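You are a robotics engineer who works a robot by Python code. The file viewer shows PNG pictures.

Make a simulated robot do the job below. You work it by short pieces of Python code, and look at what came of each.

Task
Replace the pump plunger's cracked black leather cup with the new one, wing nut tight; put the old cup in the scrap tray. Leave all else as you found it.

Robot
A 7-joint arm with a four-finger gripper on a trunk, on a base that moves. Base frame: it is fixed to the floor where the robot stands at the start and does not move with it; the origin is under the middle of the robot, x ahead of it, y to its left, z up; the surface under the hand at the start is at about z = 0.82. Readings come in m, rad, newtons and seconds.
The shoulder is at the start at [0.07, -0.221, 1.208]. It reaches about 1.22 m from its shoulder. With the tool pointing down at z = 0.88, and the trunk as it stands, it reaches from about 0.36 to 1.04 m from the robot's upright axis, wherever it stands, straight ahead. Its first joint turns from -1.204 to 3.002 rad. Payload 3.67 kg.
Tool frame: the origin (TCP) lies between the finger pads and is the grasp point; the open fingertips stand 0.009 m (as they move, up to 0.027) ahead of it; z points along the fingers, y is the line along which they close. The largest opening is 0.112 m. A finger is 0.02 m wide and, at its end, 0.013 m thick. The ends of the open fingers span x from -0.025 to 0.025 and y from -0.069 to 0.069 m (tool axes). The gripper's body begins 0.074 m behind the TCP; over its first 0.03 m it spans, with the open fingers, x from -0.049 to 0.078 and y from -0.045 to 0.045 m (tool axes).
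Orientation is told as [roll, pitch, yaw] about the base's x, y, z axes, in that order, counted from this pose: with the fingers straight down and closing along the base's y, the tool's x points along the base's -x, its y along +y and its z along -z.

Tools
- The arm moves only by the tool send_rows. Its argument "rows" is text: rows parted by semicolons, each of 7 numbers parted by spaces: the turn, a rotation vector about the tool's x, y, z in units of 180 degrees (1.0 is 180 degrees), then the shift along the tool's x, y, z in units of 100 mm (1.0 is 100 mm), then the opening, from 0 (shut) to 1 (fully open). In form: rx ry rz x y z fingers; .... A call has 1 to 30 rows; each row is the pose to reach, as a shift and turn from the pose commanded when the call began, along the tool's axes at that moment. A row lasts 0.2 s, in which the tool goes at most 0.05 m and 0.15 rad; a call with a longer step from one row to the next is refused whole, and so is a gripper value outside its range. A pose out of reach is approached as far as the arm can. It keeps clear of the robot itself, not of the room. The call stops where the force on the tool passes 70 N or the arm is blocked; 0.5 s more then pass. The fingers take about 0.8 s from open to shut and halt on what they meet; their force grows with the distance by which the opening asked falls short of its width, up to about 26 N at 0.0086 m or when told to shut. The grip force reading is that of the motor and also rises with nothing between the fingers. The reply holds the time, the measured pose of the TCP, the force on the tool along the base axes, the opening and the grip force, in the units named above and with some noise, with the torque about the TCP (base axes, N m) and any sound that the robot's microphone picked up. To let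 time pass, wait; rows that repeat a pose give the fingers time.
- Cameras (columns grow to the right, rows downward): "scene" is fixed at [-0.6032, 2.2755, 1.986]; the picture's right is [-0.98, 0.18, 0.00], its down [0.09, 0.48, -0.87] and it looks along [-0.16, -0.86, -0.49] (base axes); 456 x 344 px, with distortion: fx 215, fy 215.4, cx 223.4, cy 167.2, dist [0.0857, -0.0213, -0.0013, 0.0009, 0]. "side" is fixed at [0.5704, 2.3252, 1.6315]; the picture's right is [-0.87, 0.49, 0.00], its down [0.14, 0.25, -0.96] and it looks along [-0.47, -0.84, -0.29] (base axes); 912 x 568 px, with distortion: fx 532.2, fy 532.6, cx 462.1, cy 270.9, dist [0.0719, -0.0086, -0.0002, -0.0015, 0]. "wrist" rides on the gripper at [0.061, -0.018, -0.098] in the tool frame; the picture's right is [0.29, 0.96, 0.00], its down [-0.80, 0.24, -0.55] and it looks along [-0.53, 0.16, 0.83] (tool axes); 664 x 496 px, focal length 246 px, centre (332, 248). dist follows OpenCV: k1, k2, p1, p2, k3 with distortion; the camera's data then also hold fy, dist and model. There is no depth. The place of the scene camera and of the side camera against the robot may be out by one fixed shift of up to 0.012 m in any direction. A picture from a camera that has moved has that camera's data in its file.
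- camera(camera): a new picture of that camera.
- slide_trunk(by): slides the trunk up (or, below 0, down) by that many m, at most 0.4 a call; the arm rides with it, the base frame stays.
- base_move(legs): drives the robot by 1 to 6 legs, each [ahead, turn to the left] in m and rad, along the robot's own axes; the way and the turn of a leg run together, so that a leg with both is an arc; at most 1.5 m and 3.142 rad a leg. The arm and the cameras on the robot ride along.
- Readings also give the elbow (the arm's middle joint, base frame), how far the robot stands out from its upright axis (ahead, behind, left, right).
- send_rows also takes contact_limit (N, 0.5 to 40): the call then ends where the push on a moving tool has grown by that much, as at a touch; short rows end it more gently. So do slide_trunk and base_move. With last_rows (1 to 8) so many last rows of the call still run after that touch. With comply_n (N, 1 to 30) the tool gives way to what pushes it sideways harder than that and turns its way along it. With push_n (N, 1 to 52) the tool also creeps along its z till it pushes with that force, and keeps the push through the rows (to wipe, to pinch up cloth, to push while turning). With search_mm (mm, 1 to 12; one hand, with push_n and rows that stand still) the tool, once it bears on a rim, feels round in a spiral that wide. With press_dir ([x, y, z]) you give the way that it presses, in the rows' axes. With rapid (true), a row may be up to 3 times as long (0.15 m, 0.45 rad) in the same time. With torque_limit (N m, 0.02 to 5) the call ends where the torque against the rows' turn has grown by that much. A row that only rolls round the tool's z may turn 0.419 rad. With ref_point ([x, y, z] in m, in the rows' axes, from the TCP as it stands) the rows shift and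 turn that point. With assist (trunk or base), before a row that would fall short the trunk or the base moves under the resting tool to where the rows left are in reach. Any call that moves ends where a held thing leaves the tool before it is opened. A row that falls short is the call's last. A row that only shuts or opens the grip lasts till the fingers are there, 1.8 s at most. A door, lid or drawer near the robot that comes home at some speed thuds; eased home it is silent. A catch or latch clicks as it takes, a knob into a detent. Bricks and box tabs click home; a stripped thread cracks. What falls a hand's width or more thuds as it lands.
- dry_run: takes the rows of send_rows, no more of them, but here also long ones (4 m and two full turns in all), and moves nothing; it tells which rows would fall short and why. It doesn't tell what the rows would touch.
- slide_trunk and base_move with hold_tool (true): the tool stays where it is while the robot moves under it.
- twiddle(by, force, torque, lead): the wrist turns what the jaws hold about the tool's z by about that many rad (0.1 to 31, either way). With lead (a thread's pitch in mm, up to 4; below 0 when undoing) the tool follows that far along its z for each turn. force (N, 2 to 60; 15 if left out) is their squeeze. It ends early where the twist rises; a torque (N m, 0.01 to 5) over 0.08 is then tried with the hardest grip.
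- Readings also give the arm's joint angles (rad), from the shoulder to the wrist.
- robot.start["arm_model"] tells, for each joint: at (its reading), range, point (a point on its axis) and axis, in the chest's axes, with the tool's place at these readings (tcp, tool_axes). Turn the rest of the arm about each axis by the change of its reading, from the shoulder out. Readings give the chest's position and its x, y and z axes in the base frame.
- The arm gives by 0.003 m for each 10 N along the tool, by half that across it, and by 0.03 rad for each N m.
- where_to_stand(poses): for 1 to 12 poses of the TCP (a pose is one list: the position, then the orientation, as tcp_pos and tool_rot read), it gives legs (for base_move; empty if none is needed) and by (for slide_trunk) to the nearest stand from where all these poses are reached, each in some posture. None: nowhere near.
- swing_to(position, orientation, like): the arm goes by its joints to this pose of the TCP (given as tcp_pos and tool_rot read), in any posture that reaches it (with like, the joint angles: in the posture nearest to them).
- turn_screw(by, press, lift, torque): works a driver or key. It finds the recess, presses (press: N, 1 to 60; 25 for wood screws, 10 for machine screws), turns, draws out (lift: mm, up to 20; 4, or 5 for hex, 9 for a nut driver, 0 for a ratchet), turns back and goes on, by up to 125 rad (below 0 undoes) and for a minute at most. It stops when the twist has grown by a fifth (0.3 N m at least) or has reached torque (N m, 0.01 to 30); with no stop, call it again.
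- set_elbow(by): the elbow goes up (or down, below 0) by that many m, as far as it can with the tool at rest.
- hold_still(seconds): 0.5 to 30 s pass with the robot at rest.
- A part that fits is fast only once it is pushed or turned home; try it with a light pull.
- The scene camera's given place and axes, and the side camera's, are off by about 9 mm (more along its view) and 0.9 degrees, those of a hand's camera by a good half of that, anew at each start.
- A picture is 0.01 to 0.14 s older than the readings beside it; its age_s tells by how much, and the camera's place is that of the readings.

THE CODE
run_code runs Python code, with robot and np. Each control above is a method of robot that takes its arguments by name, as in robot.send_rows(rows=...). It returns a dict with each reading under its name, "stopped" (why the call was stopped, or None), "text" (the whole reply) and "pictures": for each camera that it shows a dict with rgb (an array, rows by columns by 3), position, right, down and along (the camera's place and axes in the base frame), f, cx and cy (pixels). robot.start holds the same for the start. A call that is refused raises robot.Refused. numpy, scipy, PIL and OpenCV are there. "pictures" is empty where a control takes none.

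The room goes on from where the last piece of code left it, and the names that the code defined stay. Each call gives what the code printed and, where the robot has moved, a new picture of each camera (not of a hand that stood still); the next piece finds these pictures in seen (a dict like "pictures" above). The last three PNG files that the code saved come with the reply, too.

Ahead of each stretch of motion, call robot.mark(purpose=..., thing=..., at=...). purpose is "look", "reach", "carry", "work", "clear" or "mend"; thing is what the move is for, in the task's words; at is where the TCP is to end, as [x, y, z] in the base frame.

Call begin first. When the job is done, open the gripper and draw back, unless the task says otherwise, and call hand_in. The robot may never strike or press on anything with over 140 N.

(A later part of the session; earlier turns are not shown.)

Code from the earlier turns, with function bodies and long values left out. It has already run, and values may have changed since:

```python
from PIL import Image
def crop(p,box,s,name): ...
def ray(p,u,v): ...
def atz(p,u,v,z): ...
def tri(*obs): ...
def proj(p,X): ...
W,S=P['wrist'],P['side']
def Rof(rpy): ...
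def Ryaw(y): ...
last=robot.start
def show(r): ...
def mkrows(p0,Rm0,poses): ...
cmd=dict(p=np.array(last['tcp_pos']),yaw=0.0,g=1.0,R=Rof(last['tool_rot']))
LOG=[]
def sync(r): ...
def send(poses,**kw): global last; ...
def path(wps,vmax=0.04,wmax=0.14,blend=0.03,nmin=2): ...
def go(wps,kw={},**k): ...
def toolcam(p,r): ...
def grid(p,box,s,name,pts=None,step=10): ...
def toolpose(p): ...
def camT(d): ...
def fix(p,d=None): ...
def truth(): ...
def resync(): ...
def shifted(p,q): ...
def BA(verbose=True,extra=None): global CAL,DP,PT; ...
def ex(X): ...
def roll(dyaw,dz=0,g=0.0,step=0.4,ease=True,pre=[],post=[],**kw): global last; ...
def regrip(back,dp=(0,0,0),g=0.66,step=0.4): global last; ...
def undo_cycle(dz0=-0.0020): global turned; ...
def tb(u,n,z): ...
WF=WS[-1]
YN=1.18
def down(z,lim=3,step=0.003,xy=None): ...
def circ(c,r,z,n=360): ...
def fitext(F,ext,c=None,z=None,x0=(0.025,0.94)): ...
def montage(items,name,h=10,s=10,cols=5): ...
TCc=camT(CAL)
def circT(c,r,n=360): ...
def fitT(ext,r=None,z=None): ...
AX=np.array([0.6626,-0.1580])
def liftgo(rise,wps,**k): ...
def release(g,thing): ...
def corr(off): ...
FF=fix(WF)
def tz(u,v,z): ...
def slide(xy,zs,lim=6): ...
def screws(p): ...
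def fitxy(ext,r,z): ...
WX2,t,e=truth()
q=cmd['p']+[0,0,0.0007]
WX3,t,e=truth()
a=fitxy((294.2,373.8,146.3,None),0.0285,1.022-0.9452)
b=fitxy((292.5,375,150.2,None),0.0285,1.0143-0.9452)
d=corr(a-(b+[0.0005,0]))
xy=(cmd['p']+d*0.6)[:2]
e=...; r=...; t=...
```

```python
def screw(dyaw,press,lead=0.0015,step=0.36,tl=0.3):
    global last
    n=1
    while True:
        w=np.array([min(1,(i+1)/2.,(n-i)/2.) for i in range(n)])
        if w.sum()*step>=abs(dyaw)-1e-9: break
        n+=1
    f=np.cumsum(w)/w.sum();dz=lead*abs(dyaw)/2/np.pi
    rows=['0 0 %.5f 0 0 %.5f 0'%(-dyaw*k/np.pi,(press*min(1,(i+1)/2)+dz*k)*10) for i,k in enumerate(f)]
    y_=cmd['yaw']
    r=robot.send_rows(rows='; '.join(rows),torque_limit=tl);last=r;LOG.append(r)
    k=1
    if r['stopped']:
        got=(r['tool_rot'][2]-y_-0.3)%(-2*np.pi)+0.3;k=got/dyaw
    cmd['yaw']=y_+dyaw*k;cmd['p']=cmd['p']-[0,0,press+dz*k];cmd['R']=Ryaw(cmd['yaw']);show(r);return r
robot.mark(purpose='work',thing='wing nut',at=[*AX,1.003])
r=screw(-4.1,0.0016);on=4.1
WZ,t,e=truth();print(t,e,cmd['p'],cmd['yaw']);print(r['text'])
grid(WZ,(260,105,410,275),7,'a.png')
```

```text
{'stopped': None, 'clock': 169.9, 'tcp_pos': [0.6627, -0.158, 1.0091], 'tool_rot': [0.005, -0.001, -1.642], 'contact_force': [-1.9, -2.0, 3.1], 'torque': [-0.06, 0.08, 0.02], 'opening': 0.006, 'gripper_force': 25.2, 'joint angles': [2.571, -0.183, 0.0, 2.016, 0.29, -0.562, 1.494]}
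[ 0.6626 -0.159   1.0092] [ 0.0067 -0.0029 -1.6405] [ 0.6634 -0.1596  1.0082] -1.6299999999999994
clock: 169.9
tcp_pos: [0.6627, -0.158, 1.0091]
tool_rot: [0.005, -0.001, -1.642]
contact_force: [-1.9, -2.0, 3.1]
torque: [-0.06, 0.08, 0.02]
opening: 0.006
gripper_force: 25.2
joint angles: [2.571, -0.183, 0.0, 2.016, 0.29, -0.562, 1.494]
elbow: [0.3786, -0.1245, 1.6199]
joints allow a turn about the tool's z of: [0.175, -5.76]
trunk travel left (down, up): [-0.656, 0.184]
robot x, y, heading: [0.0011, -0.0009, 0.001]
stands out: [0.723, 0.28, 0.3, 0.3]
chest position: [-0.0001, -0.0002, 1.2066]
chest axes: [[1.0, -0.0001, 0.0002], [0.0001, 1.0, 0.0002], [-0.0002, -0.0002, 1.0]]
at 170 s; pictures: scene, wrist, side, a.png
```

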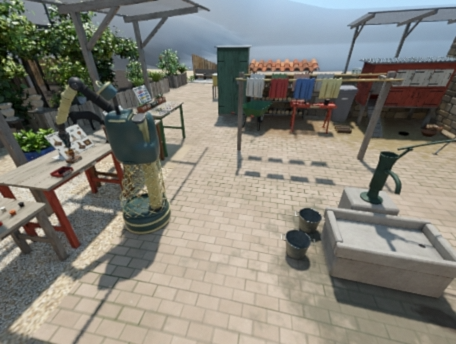

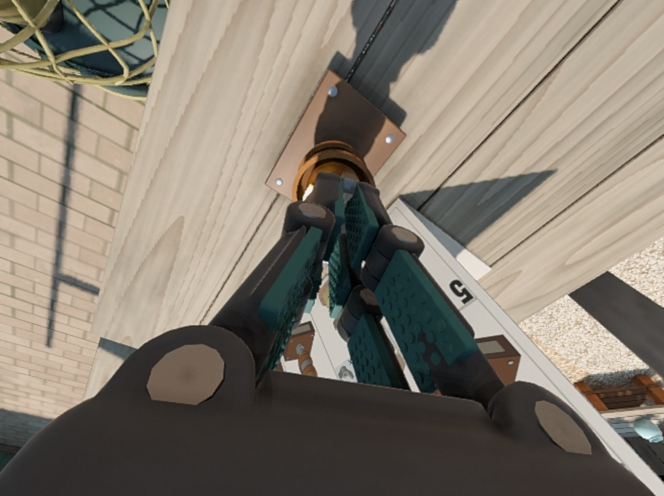

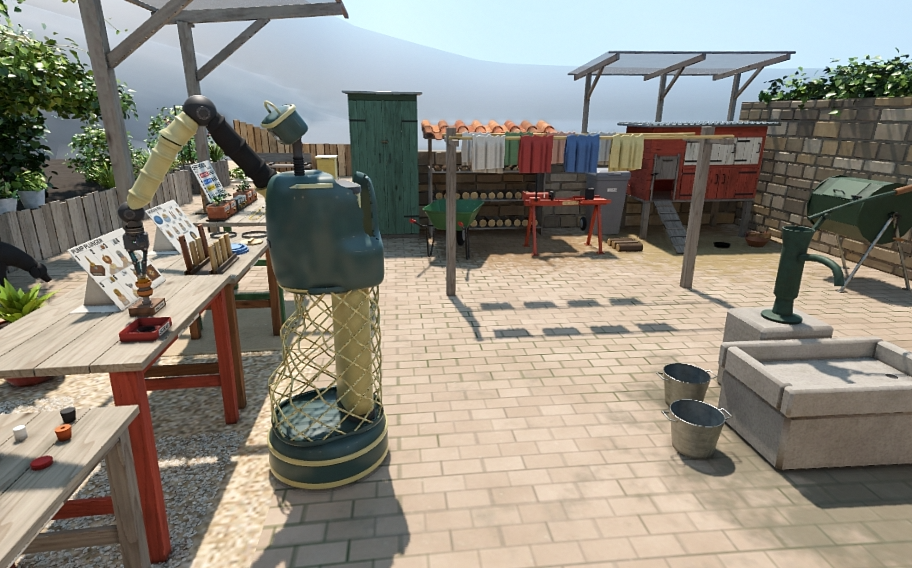

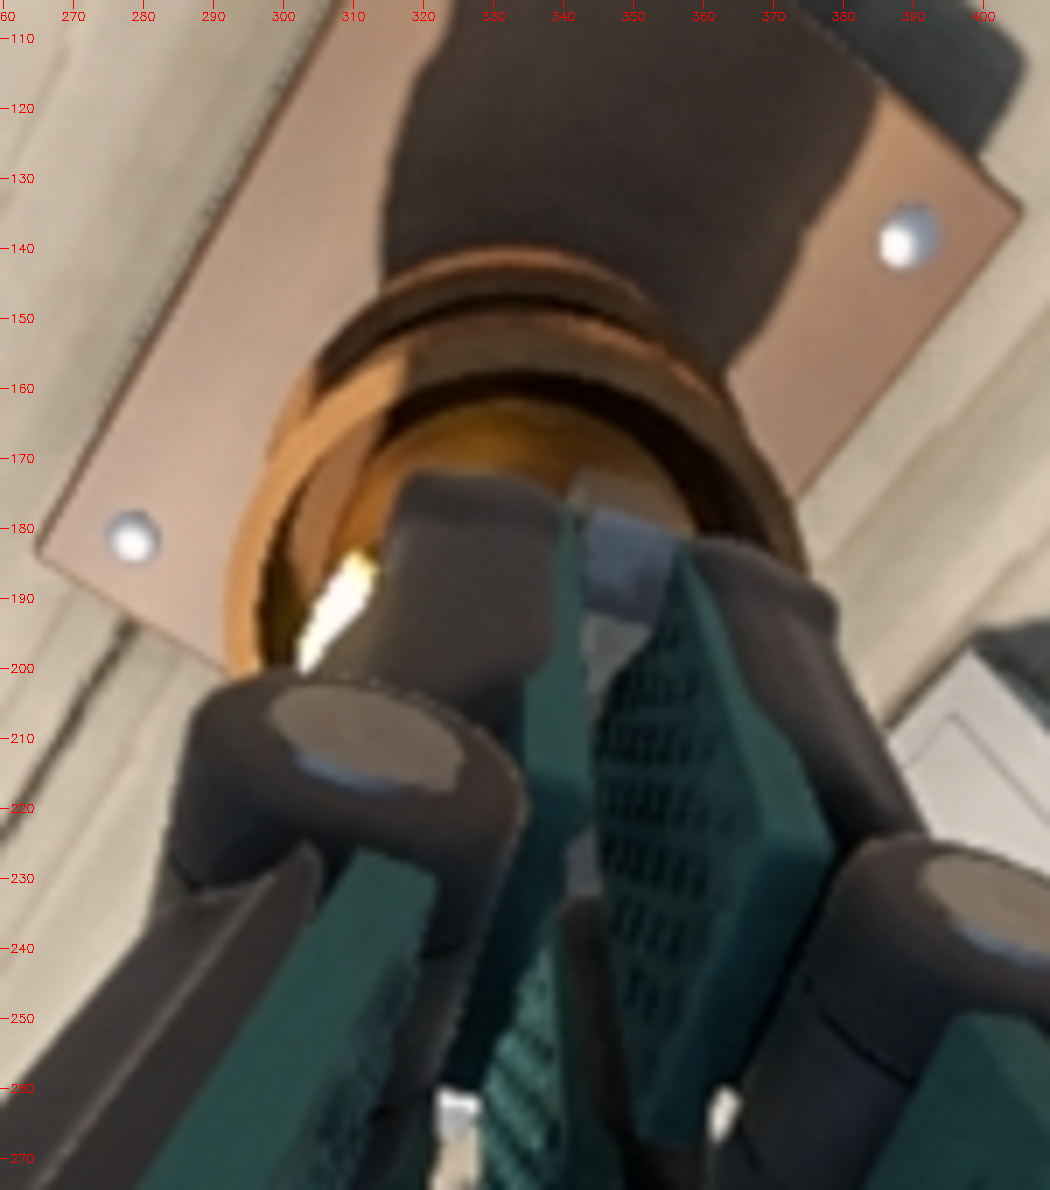

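```python
WZS=[]
def on_cycle(dp=(0,0,0.001)):
    global on
    r=regrip(np.pi,dp)
    if r['stopped'] or not 0.004<r['opening']<0.008: return 'odd'
    y_=cmd['yaw']
    r=screw(-np.pi,0.001,lead=0.0016,step=0.38,tl=0.2);on+=y_-cmd['yaw']
    p,t,e=truth();WZS.append(p);print('turns',on/2/np.pi,t,cmd['p'])
    return 'stop' if r['stopped'] else 'run'
for i in range(3):
    st=on_cycle((-0.0003,-0.0002,0.001) if i==0 else (0,0,0.001));print(st)
    if st!='run':break
grid(WZS[-1],(260,105,410,275),7,'a.png')
```

```text
{'stopped': None, 'clock': 174.1, 'tcp_pos': [0.6627, -0.1583, 1.0094], 'tool_rot': [-0.001, -0.004, 1.509], 'contact_force': [-0.4, 0.7, -0.6], 'torque': [0.0, 0.04, 0.03], 'opening': 0.006, 'gripper_force': 25.9, 'joint angles': [2.44, 0.398, 0.454, 2.016, -0.895, -0.777, -0.654]}
{'stopped': None, 'clock': 176.5, 'tcp_pos': [0.6627, -0.1579, 1.0086], 'tool_rot': [0.005, 0.001, -1.633], 'contact_force': [-0.4, 0.7, 3.1], 'torque': [-0.06, 0.0, 0.05], 'opening': 0.006, 'gripper_force': 25.5, 'joint angles': [2.569, -0.18, 0.0, 2.016, 0.291, -0.562, 1.485]}
turns 1.1525352666767708 [ 0.6631 -0.1588  1.0085] [ 0.6631 -0.1598  1.0074]
run
{'stopped': None, 'clock': 180.2, 'tcp_pos': [0.6637, -0.1593, 1.0098], 'tool_rot': [-0.002, 0.004, 1.511], 'contact_force': [-0.3, -2.9, 1.4], 'torque': [-0.02, -0.05, 0.02], 'opening': 0.006, 'gripper_force': 25.4, 'joint angles': [2.435, 0.398, 0.459, 2.016, -0.904, -0.782, -0.644]}
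{'stopped': None, 'clock': 182.6, 'tcp_pos': [0.6639, -0.1601, 1.008], 'tool_rot': [0.0, 0.002, -1.636], 'contact_force': [-2.1, -1.8, 3.7], 'torque': [0.05, 0.07, 0.05], 'opening': 0.006, 'gripper_force': 25.5, 'joint angles': [2.567, -0.173, 0.007, 2.014, 0.269, -0.56, 1.506]}
turns 1.6525352666767708 [ 0.6634 -0.1582  1.0072] [ 0.6631 -0.1598  1.0066]
run
{'stopped': None, 'clock': 186.5, 'tcp_pos': [0.6638, -0.1603, 1.0079], 'tool_rot': [-0.004, -0.001, 1.506], 'contact_force': [1.7, 0.3, 1.3], 'torque': [0.01, -0.04, 0.02], 'opening': 0.006, 'gripper_force': 25.8, 'joint angles': [2.431, 0.407, 0.464, 2.018, -0.916, -0.785, -0.632]}
{'stopped': None, 'clock': 188.8, 'tcp_pos': [0.6624, -0.1588, 1.008], 'tool_rot': [0.004, 0.0, -1.64], 'contact_force': [0.1, -3.4, 3.6], 'torque': [0.01, -0.03, 0.01], 'opening': 0.006, 'gripper_force': 25.1, 'joint angles': [2.566, -0.168, 0.01, 2.016, 0.258, -0.555, 1.52]}
turns 2.1525352666767708 [ 0.6628 -0.158   1.0069] [ 0.6631 -0.1598  1.0058]
run
at 189 s; pictures: scene, wrist, side, a.png
```

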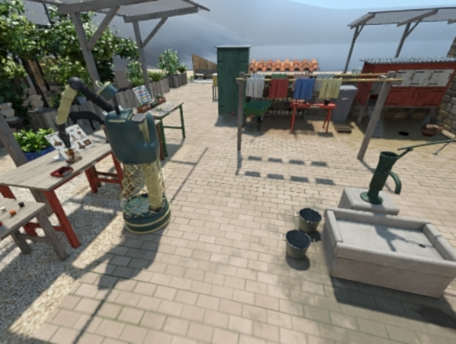

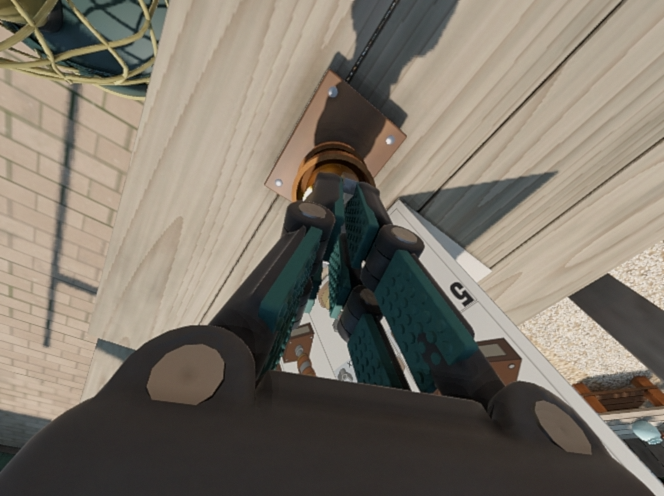

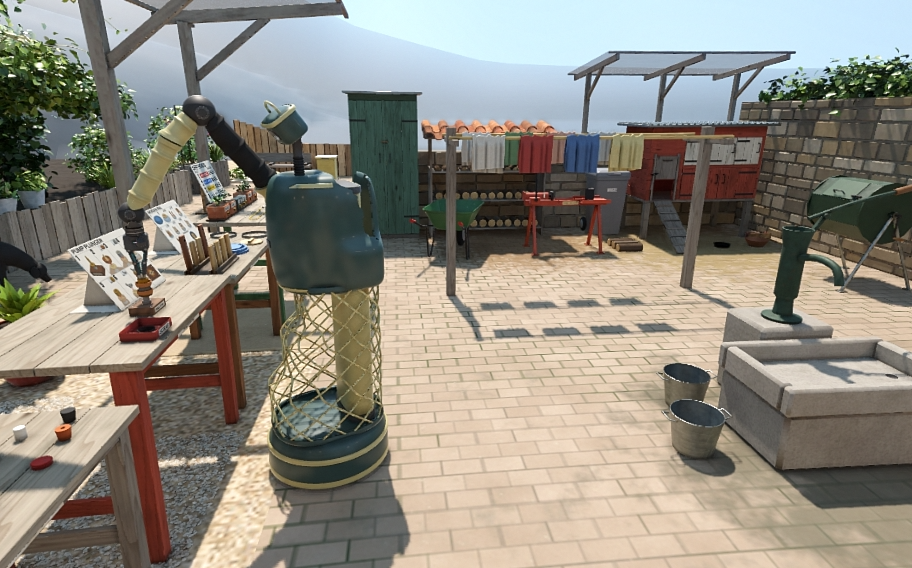

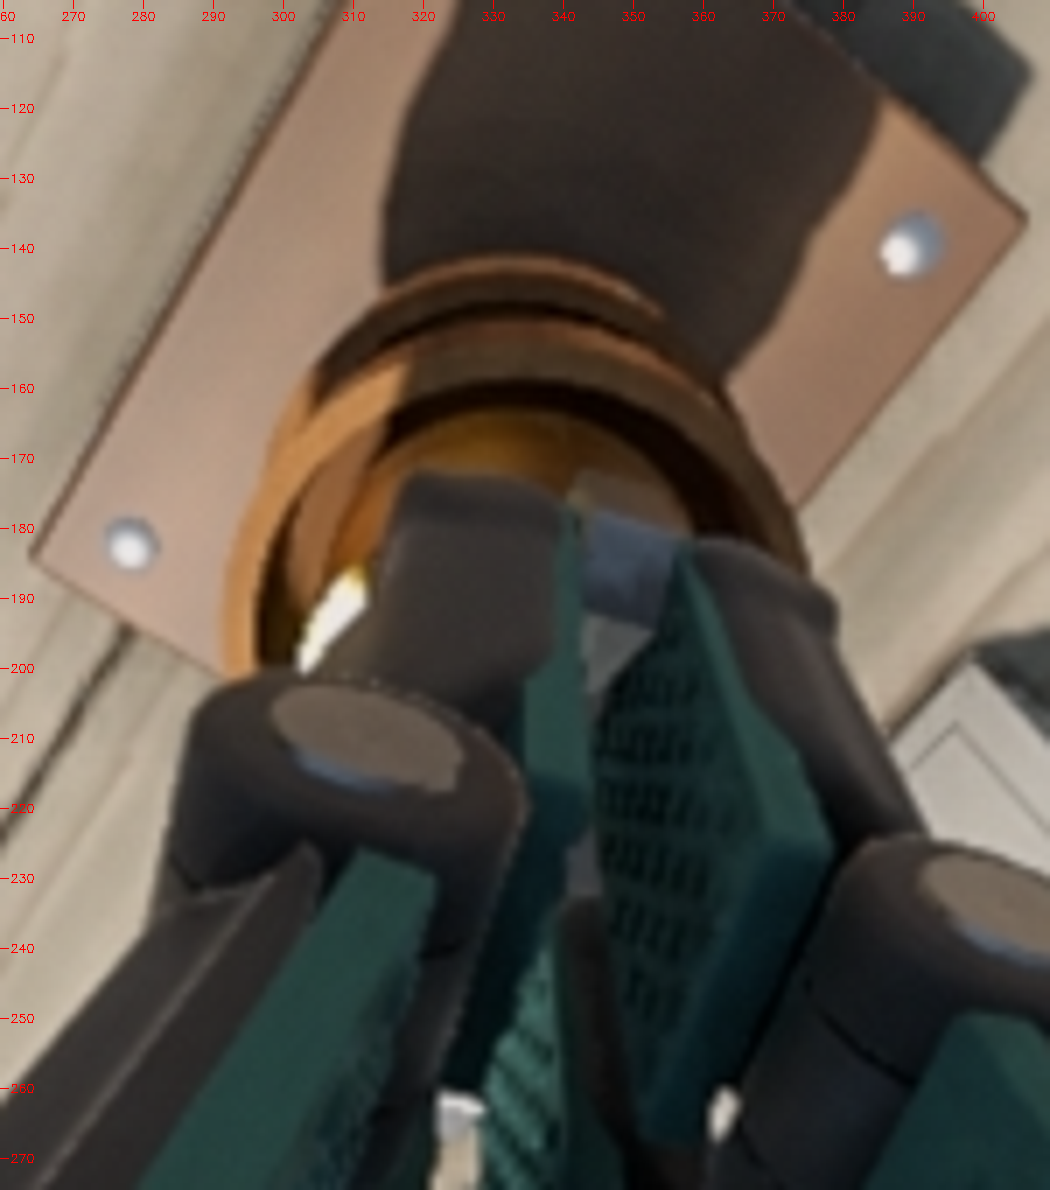

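```python
for i in range(5):
    st=on_cycle();print(st)
    if st!='run' or last['torque'][2]>0.12:break
print(last['text'])
grid(WZS[-1],(260,105,410,275),7,'a.png')
```

```text
{'stopped': None, 'clock': 192.7, 'tcp_pos': [0.6635, -0.159, 1.0066], 'tool_rot': [-0.001, 0.003, 1.505], 'contact_force': [-1.2, -0.1, 0.8], 'torque': [0.0, 0.03, 0.04], 'opening': 0.006, 'gripper_force': 25.3, 'joint angles': [2.424, 0.407, 0.468, 2.016, -0.922, -0.787, -0.63]}
{'stopped': None, 'clock': 195.3, 'tcp_pos': [0.6629, -0.1586, 1.0063], 'tool_rot': [0.001, 0.004, -1.645], 'contact_force': [-0.4, 0.5, 3.2], 'torque': [0.13, 0.05, 0.03], 'opening': 0.006, 'gripper_force': 25.6, 'joint angles': [2.562, -0.168, 0.009, 2.018, 0.267, -0.55, 1.515]}
turns 2.652535266676771 [ 0.6626 -0.1588  1.0045] [ 0.6631 -0.1598  1.005 ]
run
{'stopped': None, 'clock': 198.8, 'tcp_pos': [0.6635, -0.159, 1.0061], 'tool_rot': [-0.003, 0.003, 1.506], 'contact_force': [0.4, -2.2, -0.3], 'torque': [-0.04, -0.02, 0.04], 'opening': 0.006, 'gripper_force': 24.7, 'joint angles': [2.421, 0.414, 0.475, 2.016, -0.93, -0.796, -0.62]}
{'stopped': None, 'clock': 201.2, 'tcp_pos': [0.6634, -0.1597, 1.0056], 'tool_rot': [0.003, 0.004, -1.636], 'contact_force': [1.0, 0.4, 3.8], 'torque': [-0.1, -0.1, 0.06], 'opening': 0.006, 'gripper_force': 25.9, 'joint angles': [2.564, -0.157, 0.016, 2.018, 0.243, -0.548, 1.529]}
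turns 3.152535266676771 [ 0.6629 -0.1588  1.0046] [ 0.6631 -0.1598  1.0042]
run
{'stopped': None, 'clock': 205.2, 'tcp_pos': [0.6623, -0.1592, 1.0058], 'tool_rot': [-0.003, 0.0, 1.51], 'contact_force': [2.1, 0.2, 0.4], 'torque': [-0.05, 0.0, -0.01], 'opening': 0.006, 'gripper_force': 25.5, 'joint angles': [2.419, 0.421, 0.478, 2.018, -0.939, -0.796, -0.618]}
{'stopped': None, 'clock': 207.6, 'tcp_pos': [0.6628, -0.1583, 1.0046], 'tool_rot': [0.002, 0.006, -1.631], 'contact_force': [0.5, 1.1, 1.2], 'torque': [-0.05, 0.01, 0.04], 'opening': 0.006, 'gripper_force': 25.8, 'joint angles': [2.562, -0.152, 0.021, 2.018, 0.232, -0.546, 1.534]}
turns 3.652535266676771 [ 0.6627 -0.1577  1.0042] [ 0.6631 -0.1598  1.0034]
run
{'stopped': None, 'clock': 211.3, 'tcp_pos': [0.6628, -0.1583, 1.0043], 'tool_rot': [-0.002, -0.003, 1.509], 'contact_force': [-0.8, 2.1, 0.6], 'torque': [-0.02, 0.01, 0.06], 'opening': 0.006, 'gripper_force': 25.5, 'joint angles': [2.416, 0.419, 0.478, 2.016, -0.937, -0.796, -0.62]}
{'stopped': 'stopped in row 10: the torque grew by the amount asked; the commanded pose is now the measured one', 'clock': 213.6, 'tcp_pos': [0.6625, -0.16, 1.004], 'tool_rot': [0.005, -0.002, -1.123], 'contact_force': [1.7, -3.7, 0.3], 'torque': [-0.02, 0.0, -0.51], 'opening': 0.0062, 'gripper_force': 25.6, 'joint angles': [2.557, -0.063, 0.086, 2.018, 0.009, -0.531, 1.22]}
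turns 4.07184371052918 [ 0.6631 -0.1589  1.002 ] [ 0.6631 -0.1598  1.0027]
stop
clock: 213.6
tcp_pos: [0.6625, -0.16, 1.004]
tool_rot: [0.005, -0.002, -1.123]
contact_force: [1.7, -3.7, 0.3]
torque: [-0.02, 0.0, -0.51]
opening: 0.0062
gripper_force: 25.6
joint angles: [2.557, -0.063, 0.086, 2.018, 0.009, -0.531, 1.22]
elbow: [0.3868, -0.1839, 1.6202]
joints allow a turn about the tool's z of: [0.873, -5.236]
trunk travel left (down, up): [-0.655, 0.185]
robot x, y, heading: [0.0011, -0.0009, 0.001]
stands out: [0.721, 0.28, 0.3, 0.3]
chest position: [-0.0001, -0.0008, 1.2075]
chest axes: [[1.0, 0.0006, 0.0], [-0.0006, 1.0, 0.001], [0.0, -0.001, 1.0]]
stopped in row 10: the torque grew by the amount asked; the commanded pose is now the measured one
at 214 s; pictures: scene, wrist, side, a.png
```

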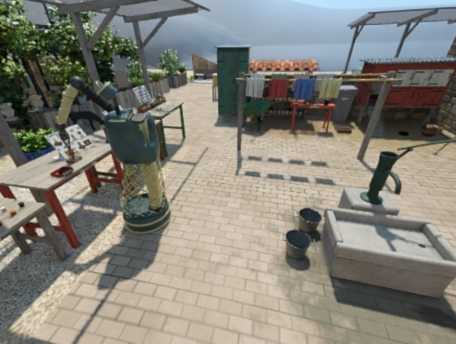

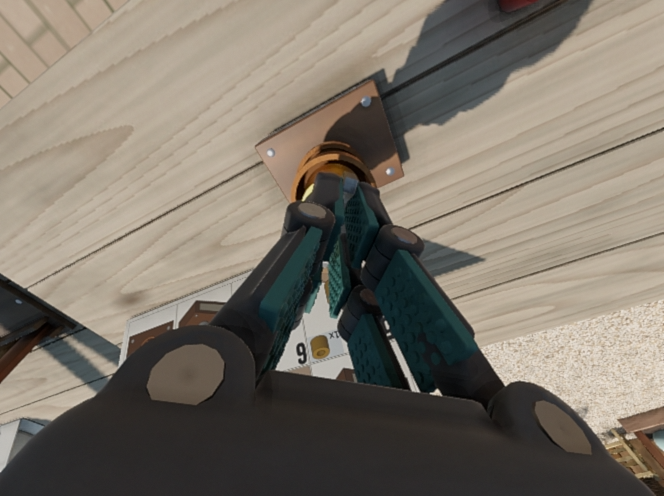

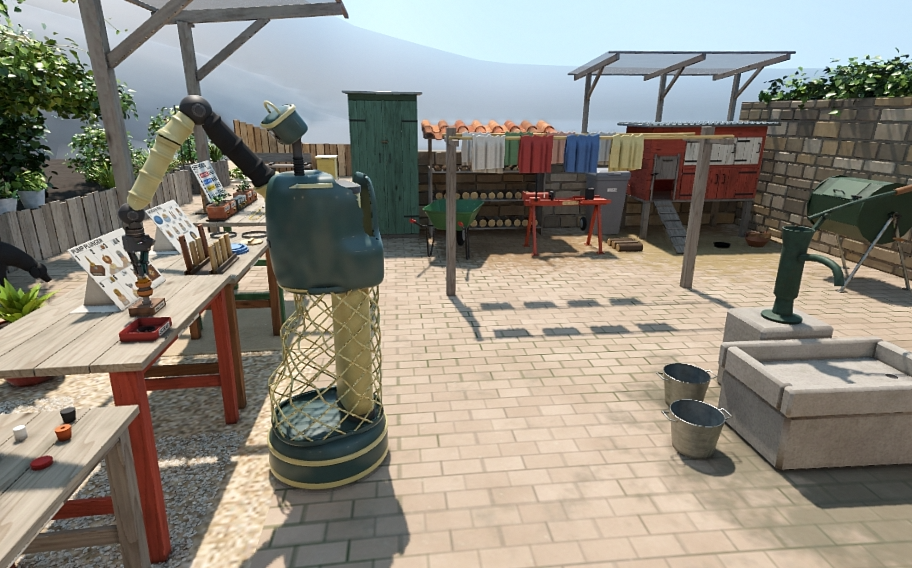

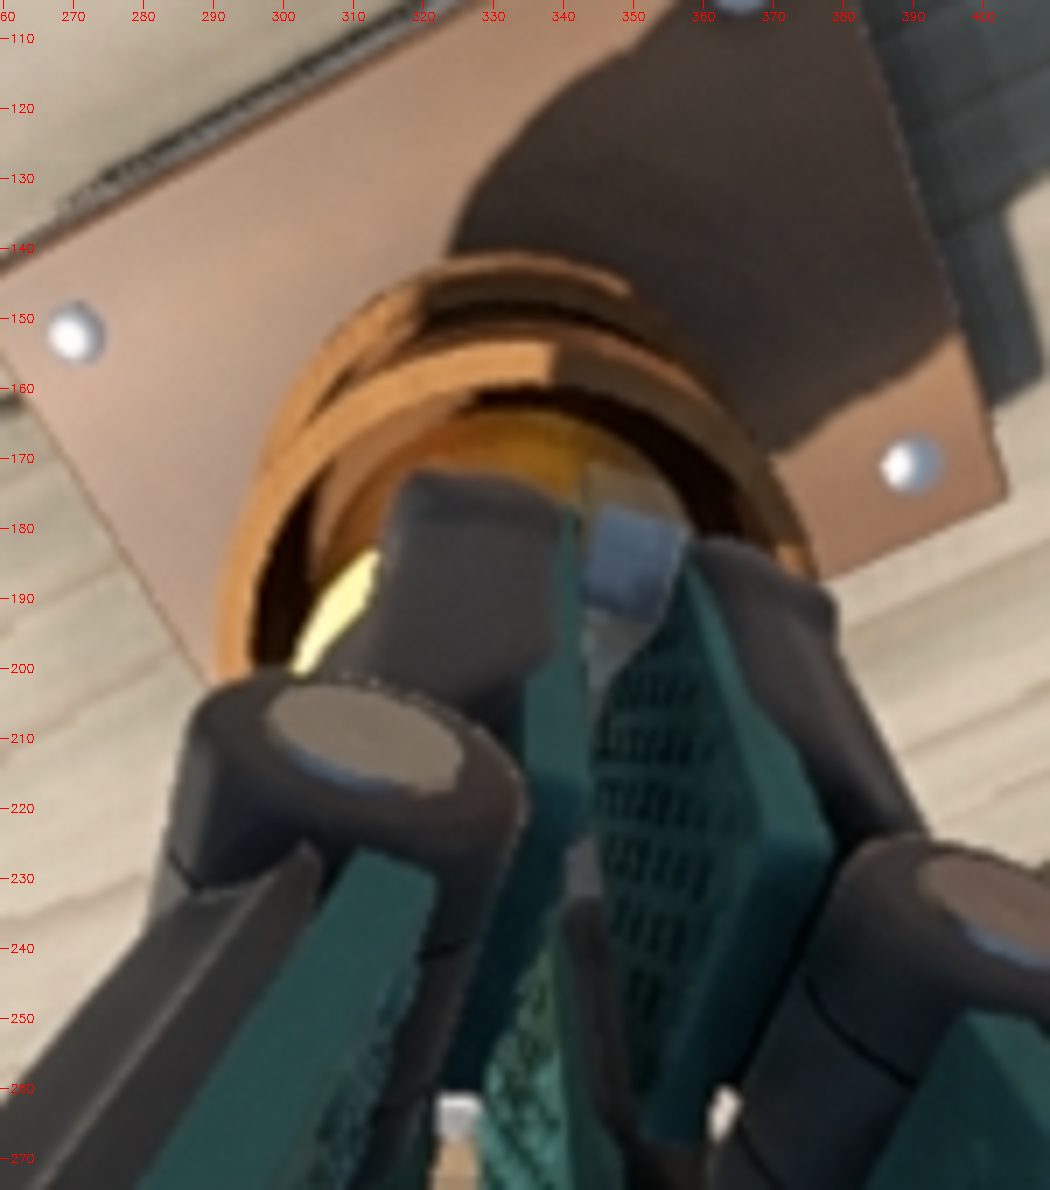

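```python
r=roll(-0.06,step=0.012,ease=False,torque_limit=1.15)
print(r['text'])
```

```text
{'stopped': None, 'clock': 214.8, 'tcp_pos': [0.6626, -0.1601, 1.004], 'tool_rot': [0.007, 0.001, -1.143], 'contact_force': [-1.3, 1.7, 0.3], 'torque': [0.47, 0.24, 0.57], 'opening': 0.0062, 'gripper_force': 25.5, 'joint angles': [2.555, -0.063, 0.082, 2.018, 0.019, -0.532, 1.23]}
clock: 214.8
tcp_pos: [0.6626, -0.1601, 1.004]
tool_rot: [0.007, 0.001, -1.143]
contact_force: [-1.3, 1.7, 0.3]
torque: [0.47, 0.24, 0.57]
opening: 0.0062
gripper_force: 25.5
joint angles: [2.555, -0.063, 0.082, 2.018, 0.019, -0.532, 1.23]
elbow: [0.3868, -0.1839, 1.6202]
joints allow a turn about the tool's z of: [0.873, -5.236]
trunk travel left (down, up): [-0.655, 0.185]
robot x, y, heading: [0.0011, -0.0009, 0.001]
stands out: [0.721, 0.28, 0.3, 0.3]
chest position: [-0.0005, -0.0005, 1.2073]
chest axes: [[1.0, 0.0, -0.0001], [0.0, 1.0, 0.0002], [0.0001, -0.0002, 1.0]]
at 215 s; pictures: scene, wrist, side
```

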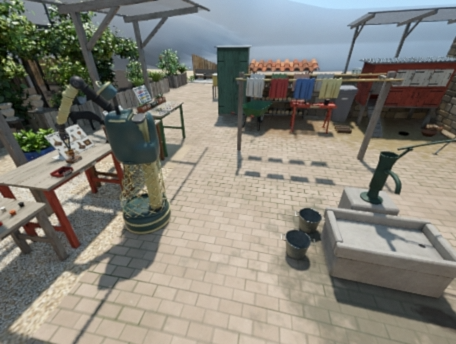

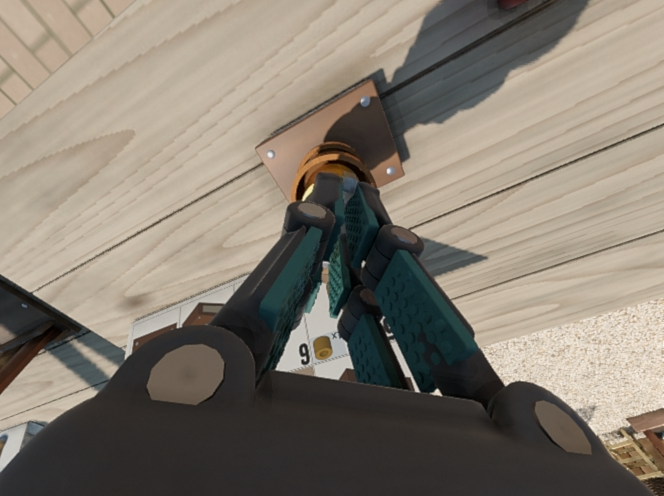

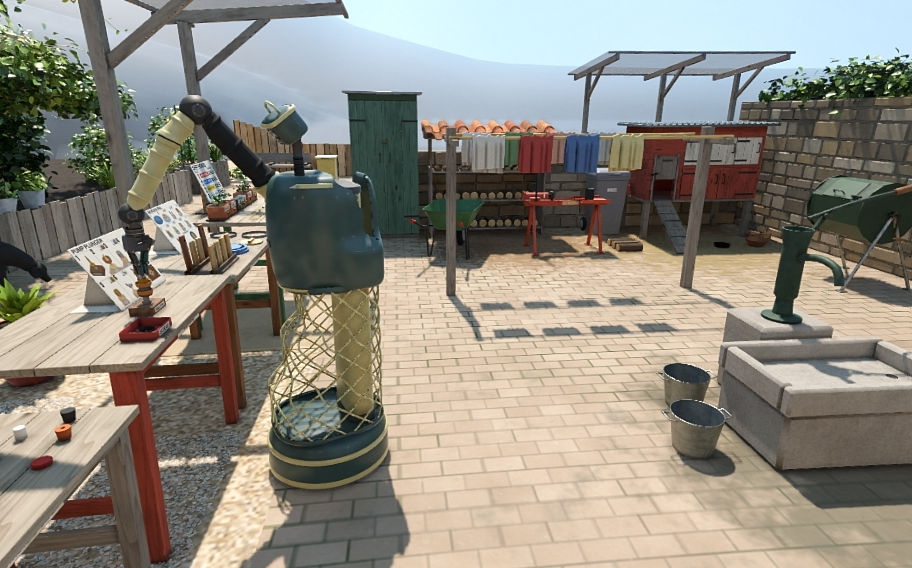

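```python
cmd['p']=np.array([0.6628,-0.1595,1.0035])
robot.mark(purpose='clear',thing='wing nut',at=[0.64,-0.15,1.12])
r=send([(cmd['p'].copy(),cmd['yaw'],0.4)]);show(r)
WE1=truth()[0]
r=go([((*cmd['p'][:2],1.06),cmd['yaw'],0.8),((0.64,-0.15,1.12),cmd['yaw'],1.0)],blend=0.02,vmax=0.03)
print(r['text'])
WE2=truth()[0]
grid(WE1,(260,130,410,300),6,'a.png')
grid(WE2,(260,110,420,260),6,'b.png')
SE=np.mean([robot.camera(camera='side')['pictures']['side']['rgb'].astype(float) for i in range(6)],0).astype(np.uint8)
a=Image.fromarray(S['rgb']).crop((60,220,240,350)).resize((900,650),Image.BICUBIC);b=Image.fromarray(SE).crop((60,220,240,350)).resize((900,650),Image.BICUBIC)
Image.fromarray(np.hstack([a,b])).save('c.png')
```

```text
{'stopped': None, 'clock': 215.6, 'tcp_pos': [0.6628, -0.1605, 1.0038], 'tool_rot': [0.004, 0.003, -1.163], 'contact_force': [-1.0, -0.3, 0.5], 'torque': [0.0, 0.0, -0.04], 'opening': 0.0449, 'gripper_force': 0.0, 'joint angles': [2.555, -0.065, 0.079, 2.016, 0.028, -0.532, 1.241]}
{'stopped': None, 'clock': 217.4, 'tcp_pos': [0.6391, -0.1496, 1.1201], 'tool_rot': [0.004, 0.006, -1.162], 'contact_force': [-0.2, -0.4, -0.1], 'torque': [-0.04, -0.01, 0.02], 'opening': 0.1119, 'gripper_force': 0.1, 'joint angles': [2.766, -0.063, 0.101, 2.037, 0.04, -0.723, 1.25]}
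clock: 217.4
tcp_pos: [0.6391, -0.1496, 1.1201]
tool_rot: [0.004, 0.006, -1.162]
contact_force: [-0.2, -0.4, -0.1]
torque: [-0.04, -0.01, 0.02]
opening: 0.1119
gripper_force: 0.1
joint angles: [2.766, -0.063, 0.101, 2.037, 0.04, -0.723, 1.25]
elbow: [0.2952, -0.1857, 1.6788]
joints allow a turn about the tool's z of: [0.873, -5.236]
trunk travel left (down, up): [-0.655, 0.185]
robot x, y, heading: [0.0011, -0.0009, 0.001]
stands out: [0.719, 0.28, 0.3, 0.3]
chest position: [-0.0003, -0.0006, 1.2078]
chest axes: [[1.0, 0.0, -0.0003], [0.0, 1.0, 0.0002], [0.0003, -0.0002, 1.0]]
at 217 s; pictures: scene, wrist, side, a.png, b.png, c.png
```

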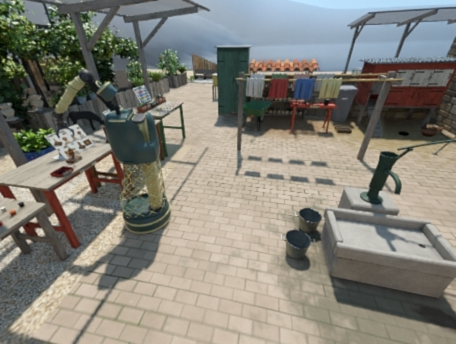

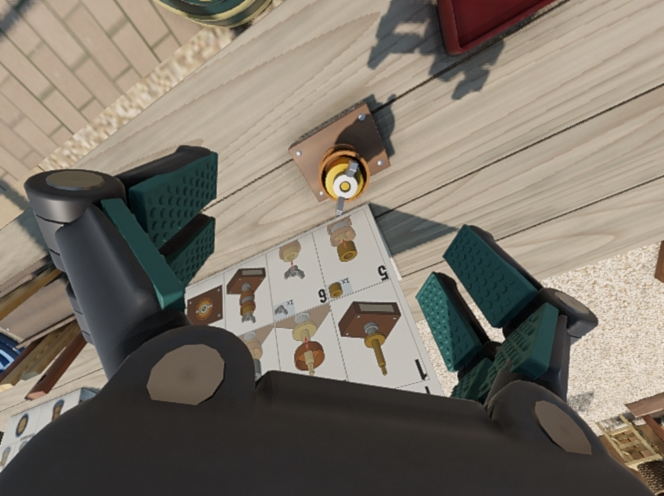

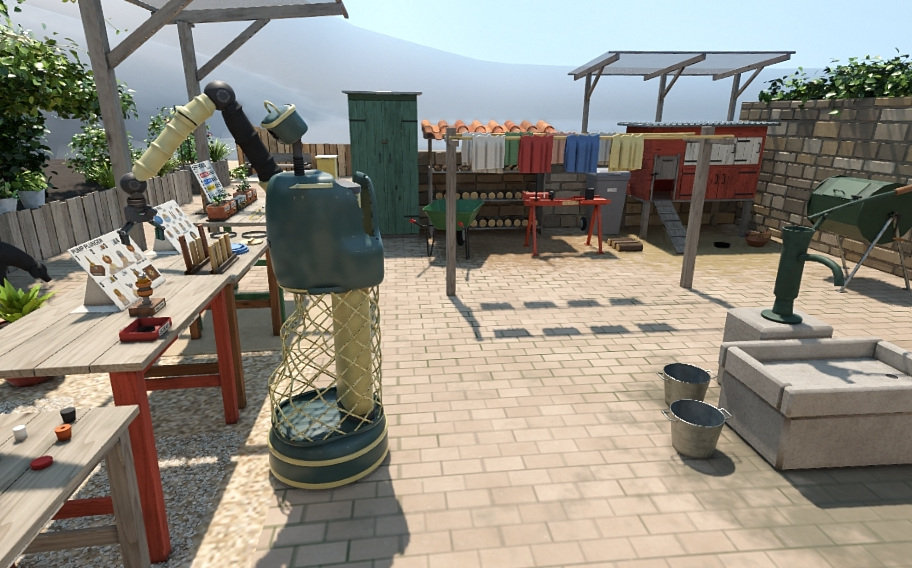

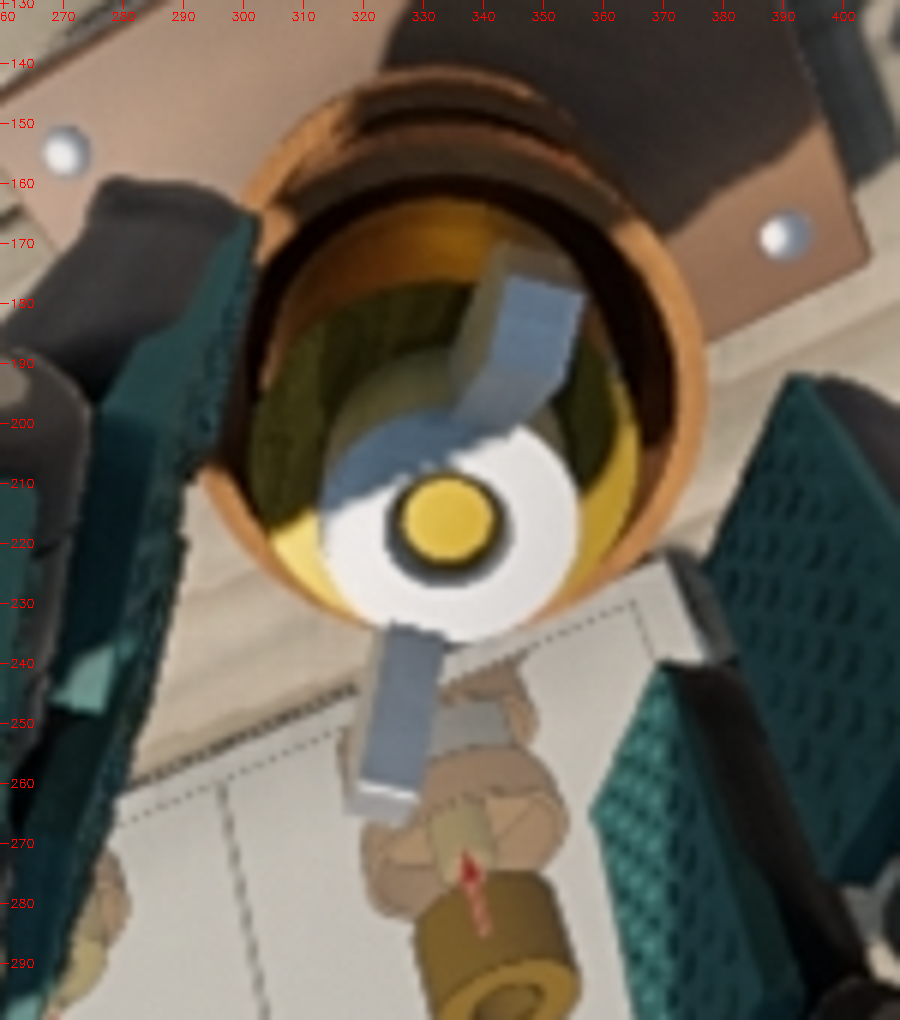

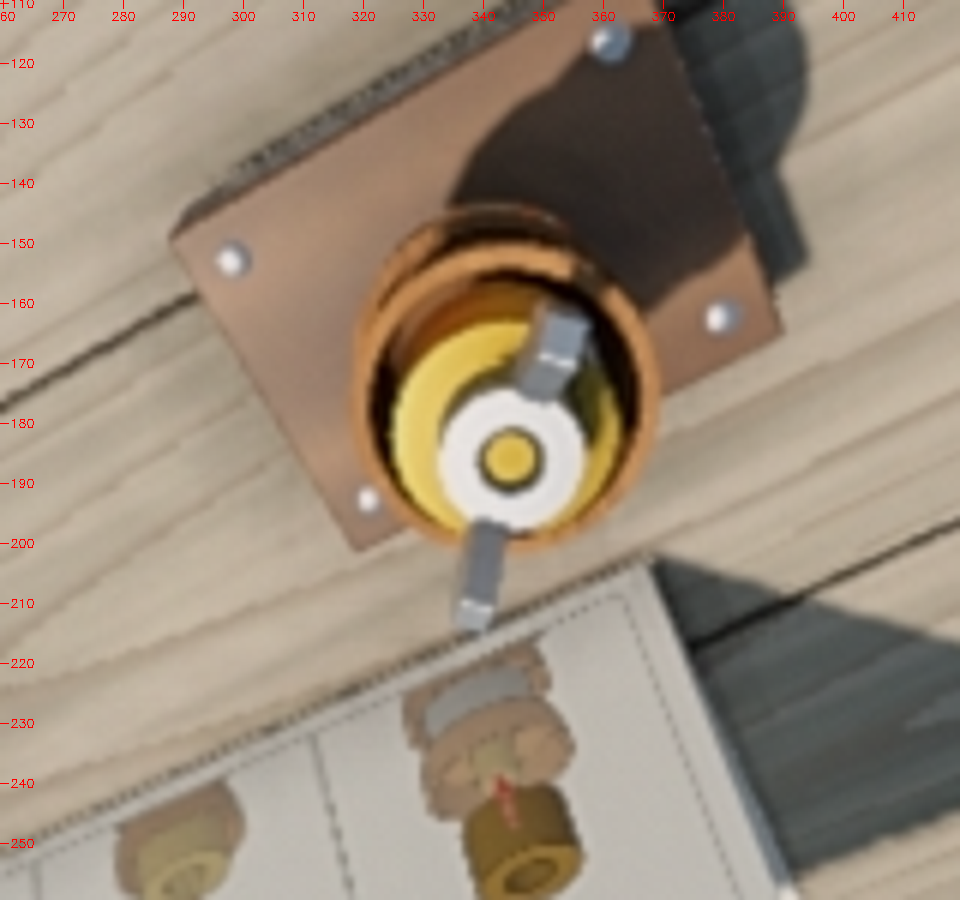

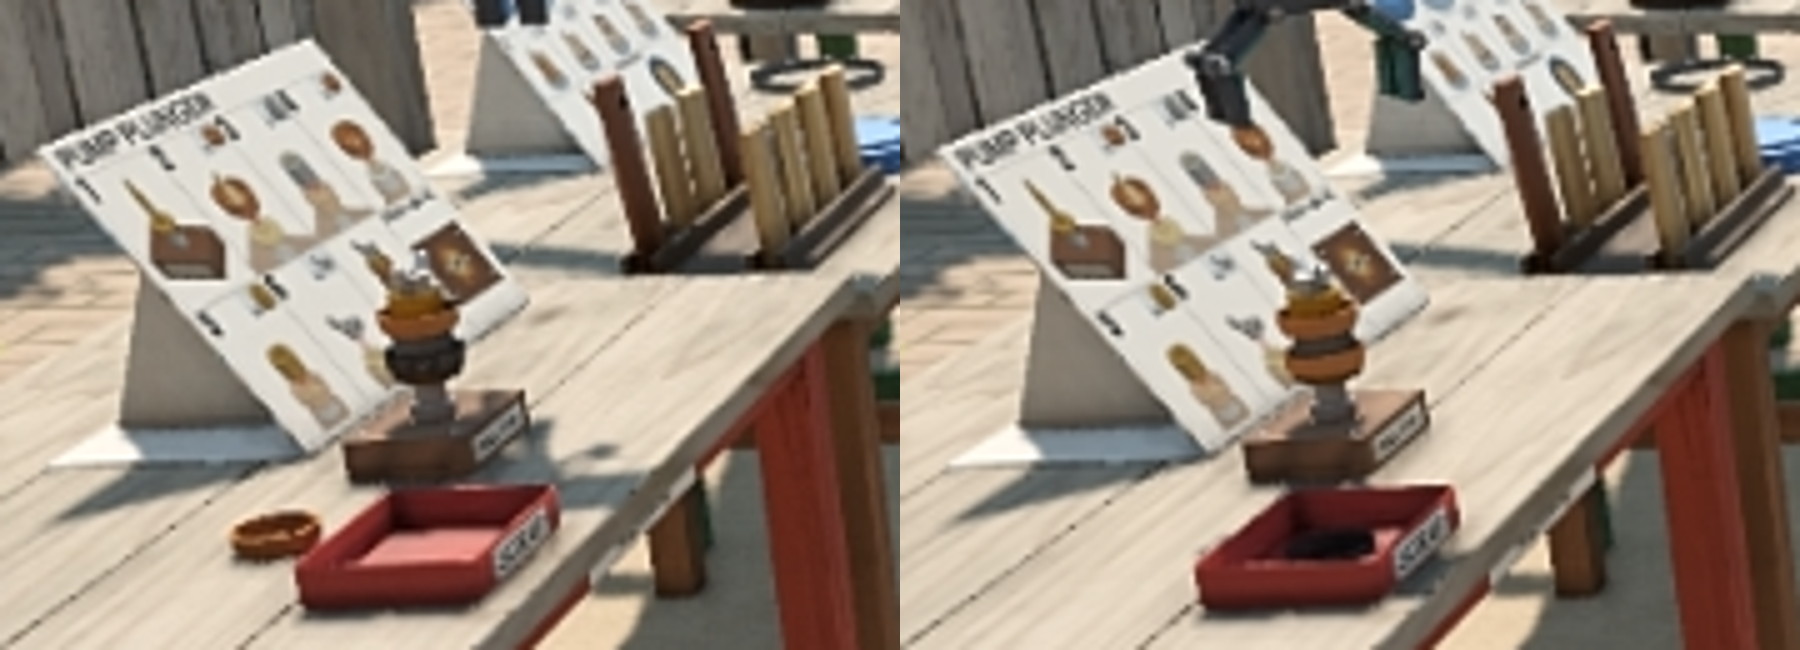

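Request:
hand_in()

```text
Handed in.
```

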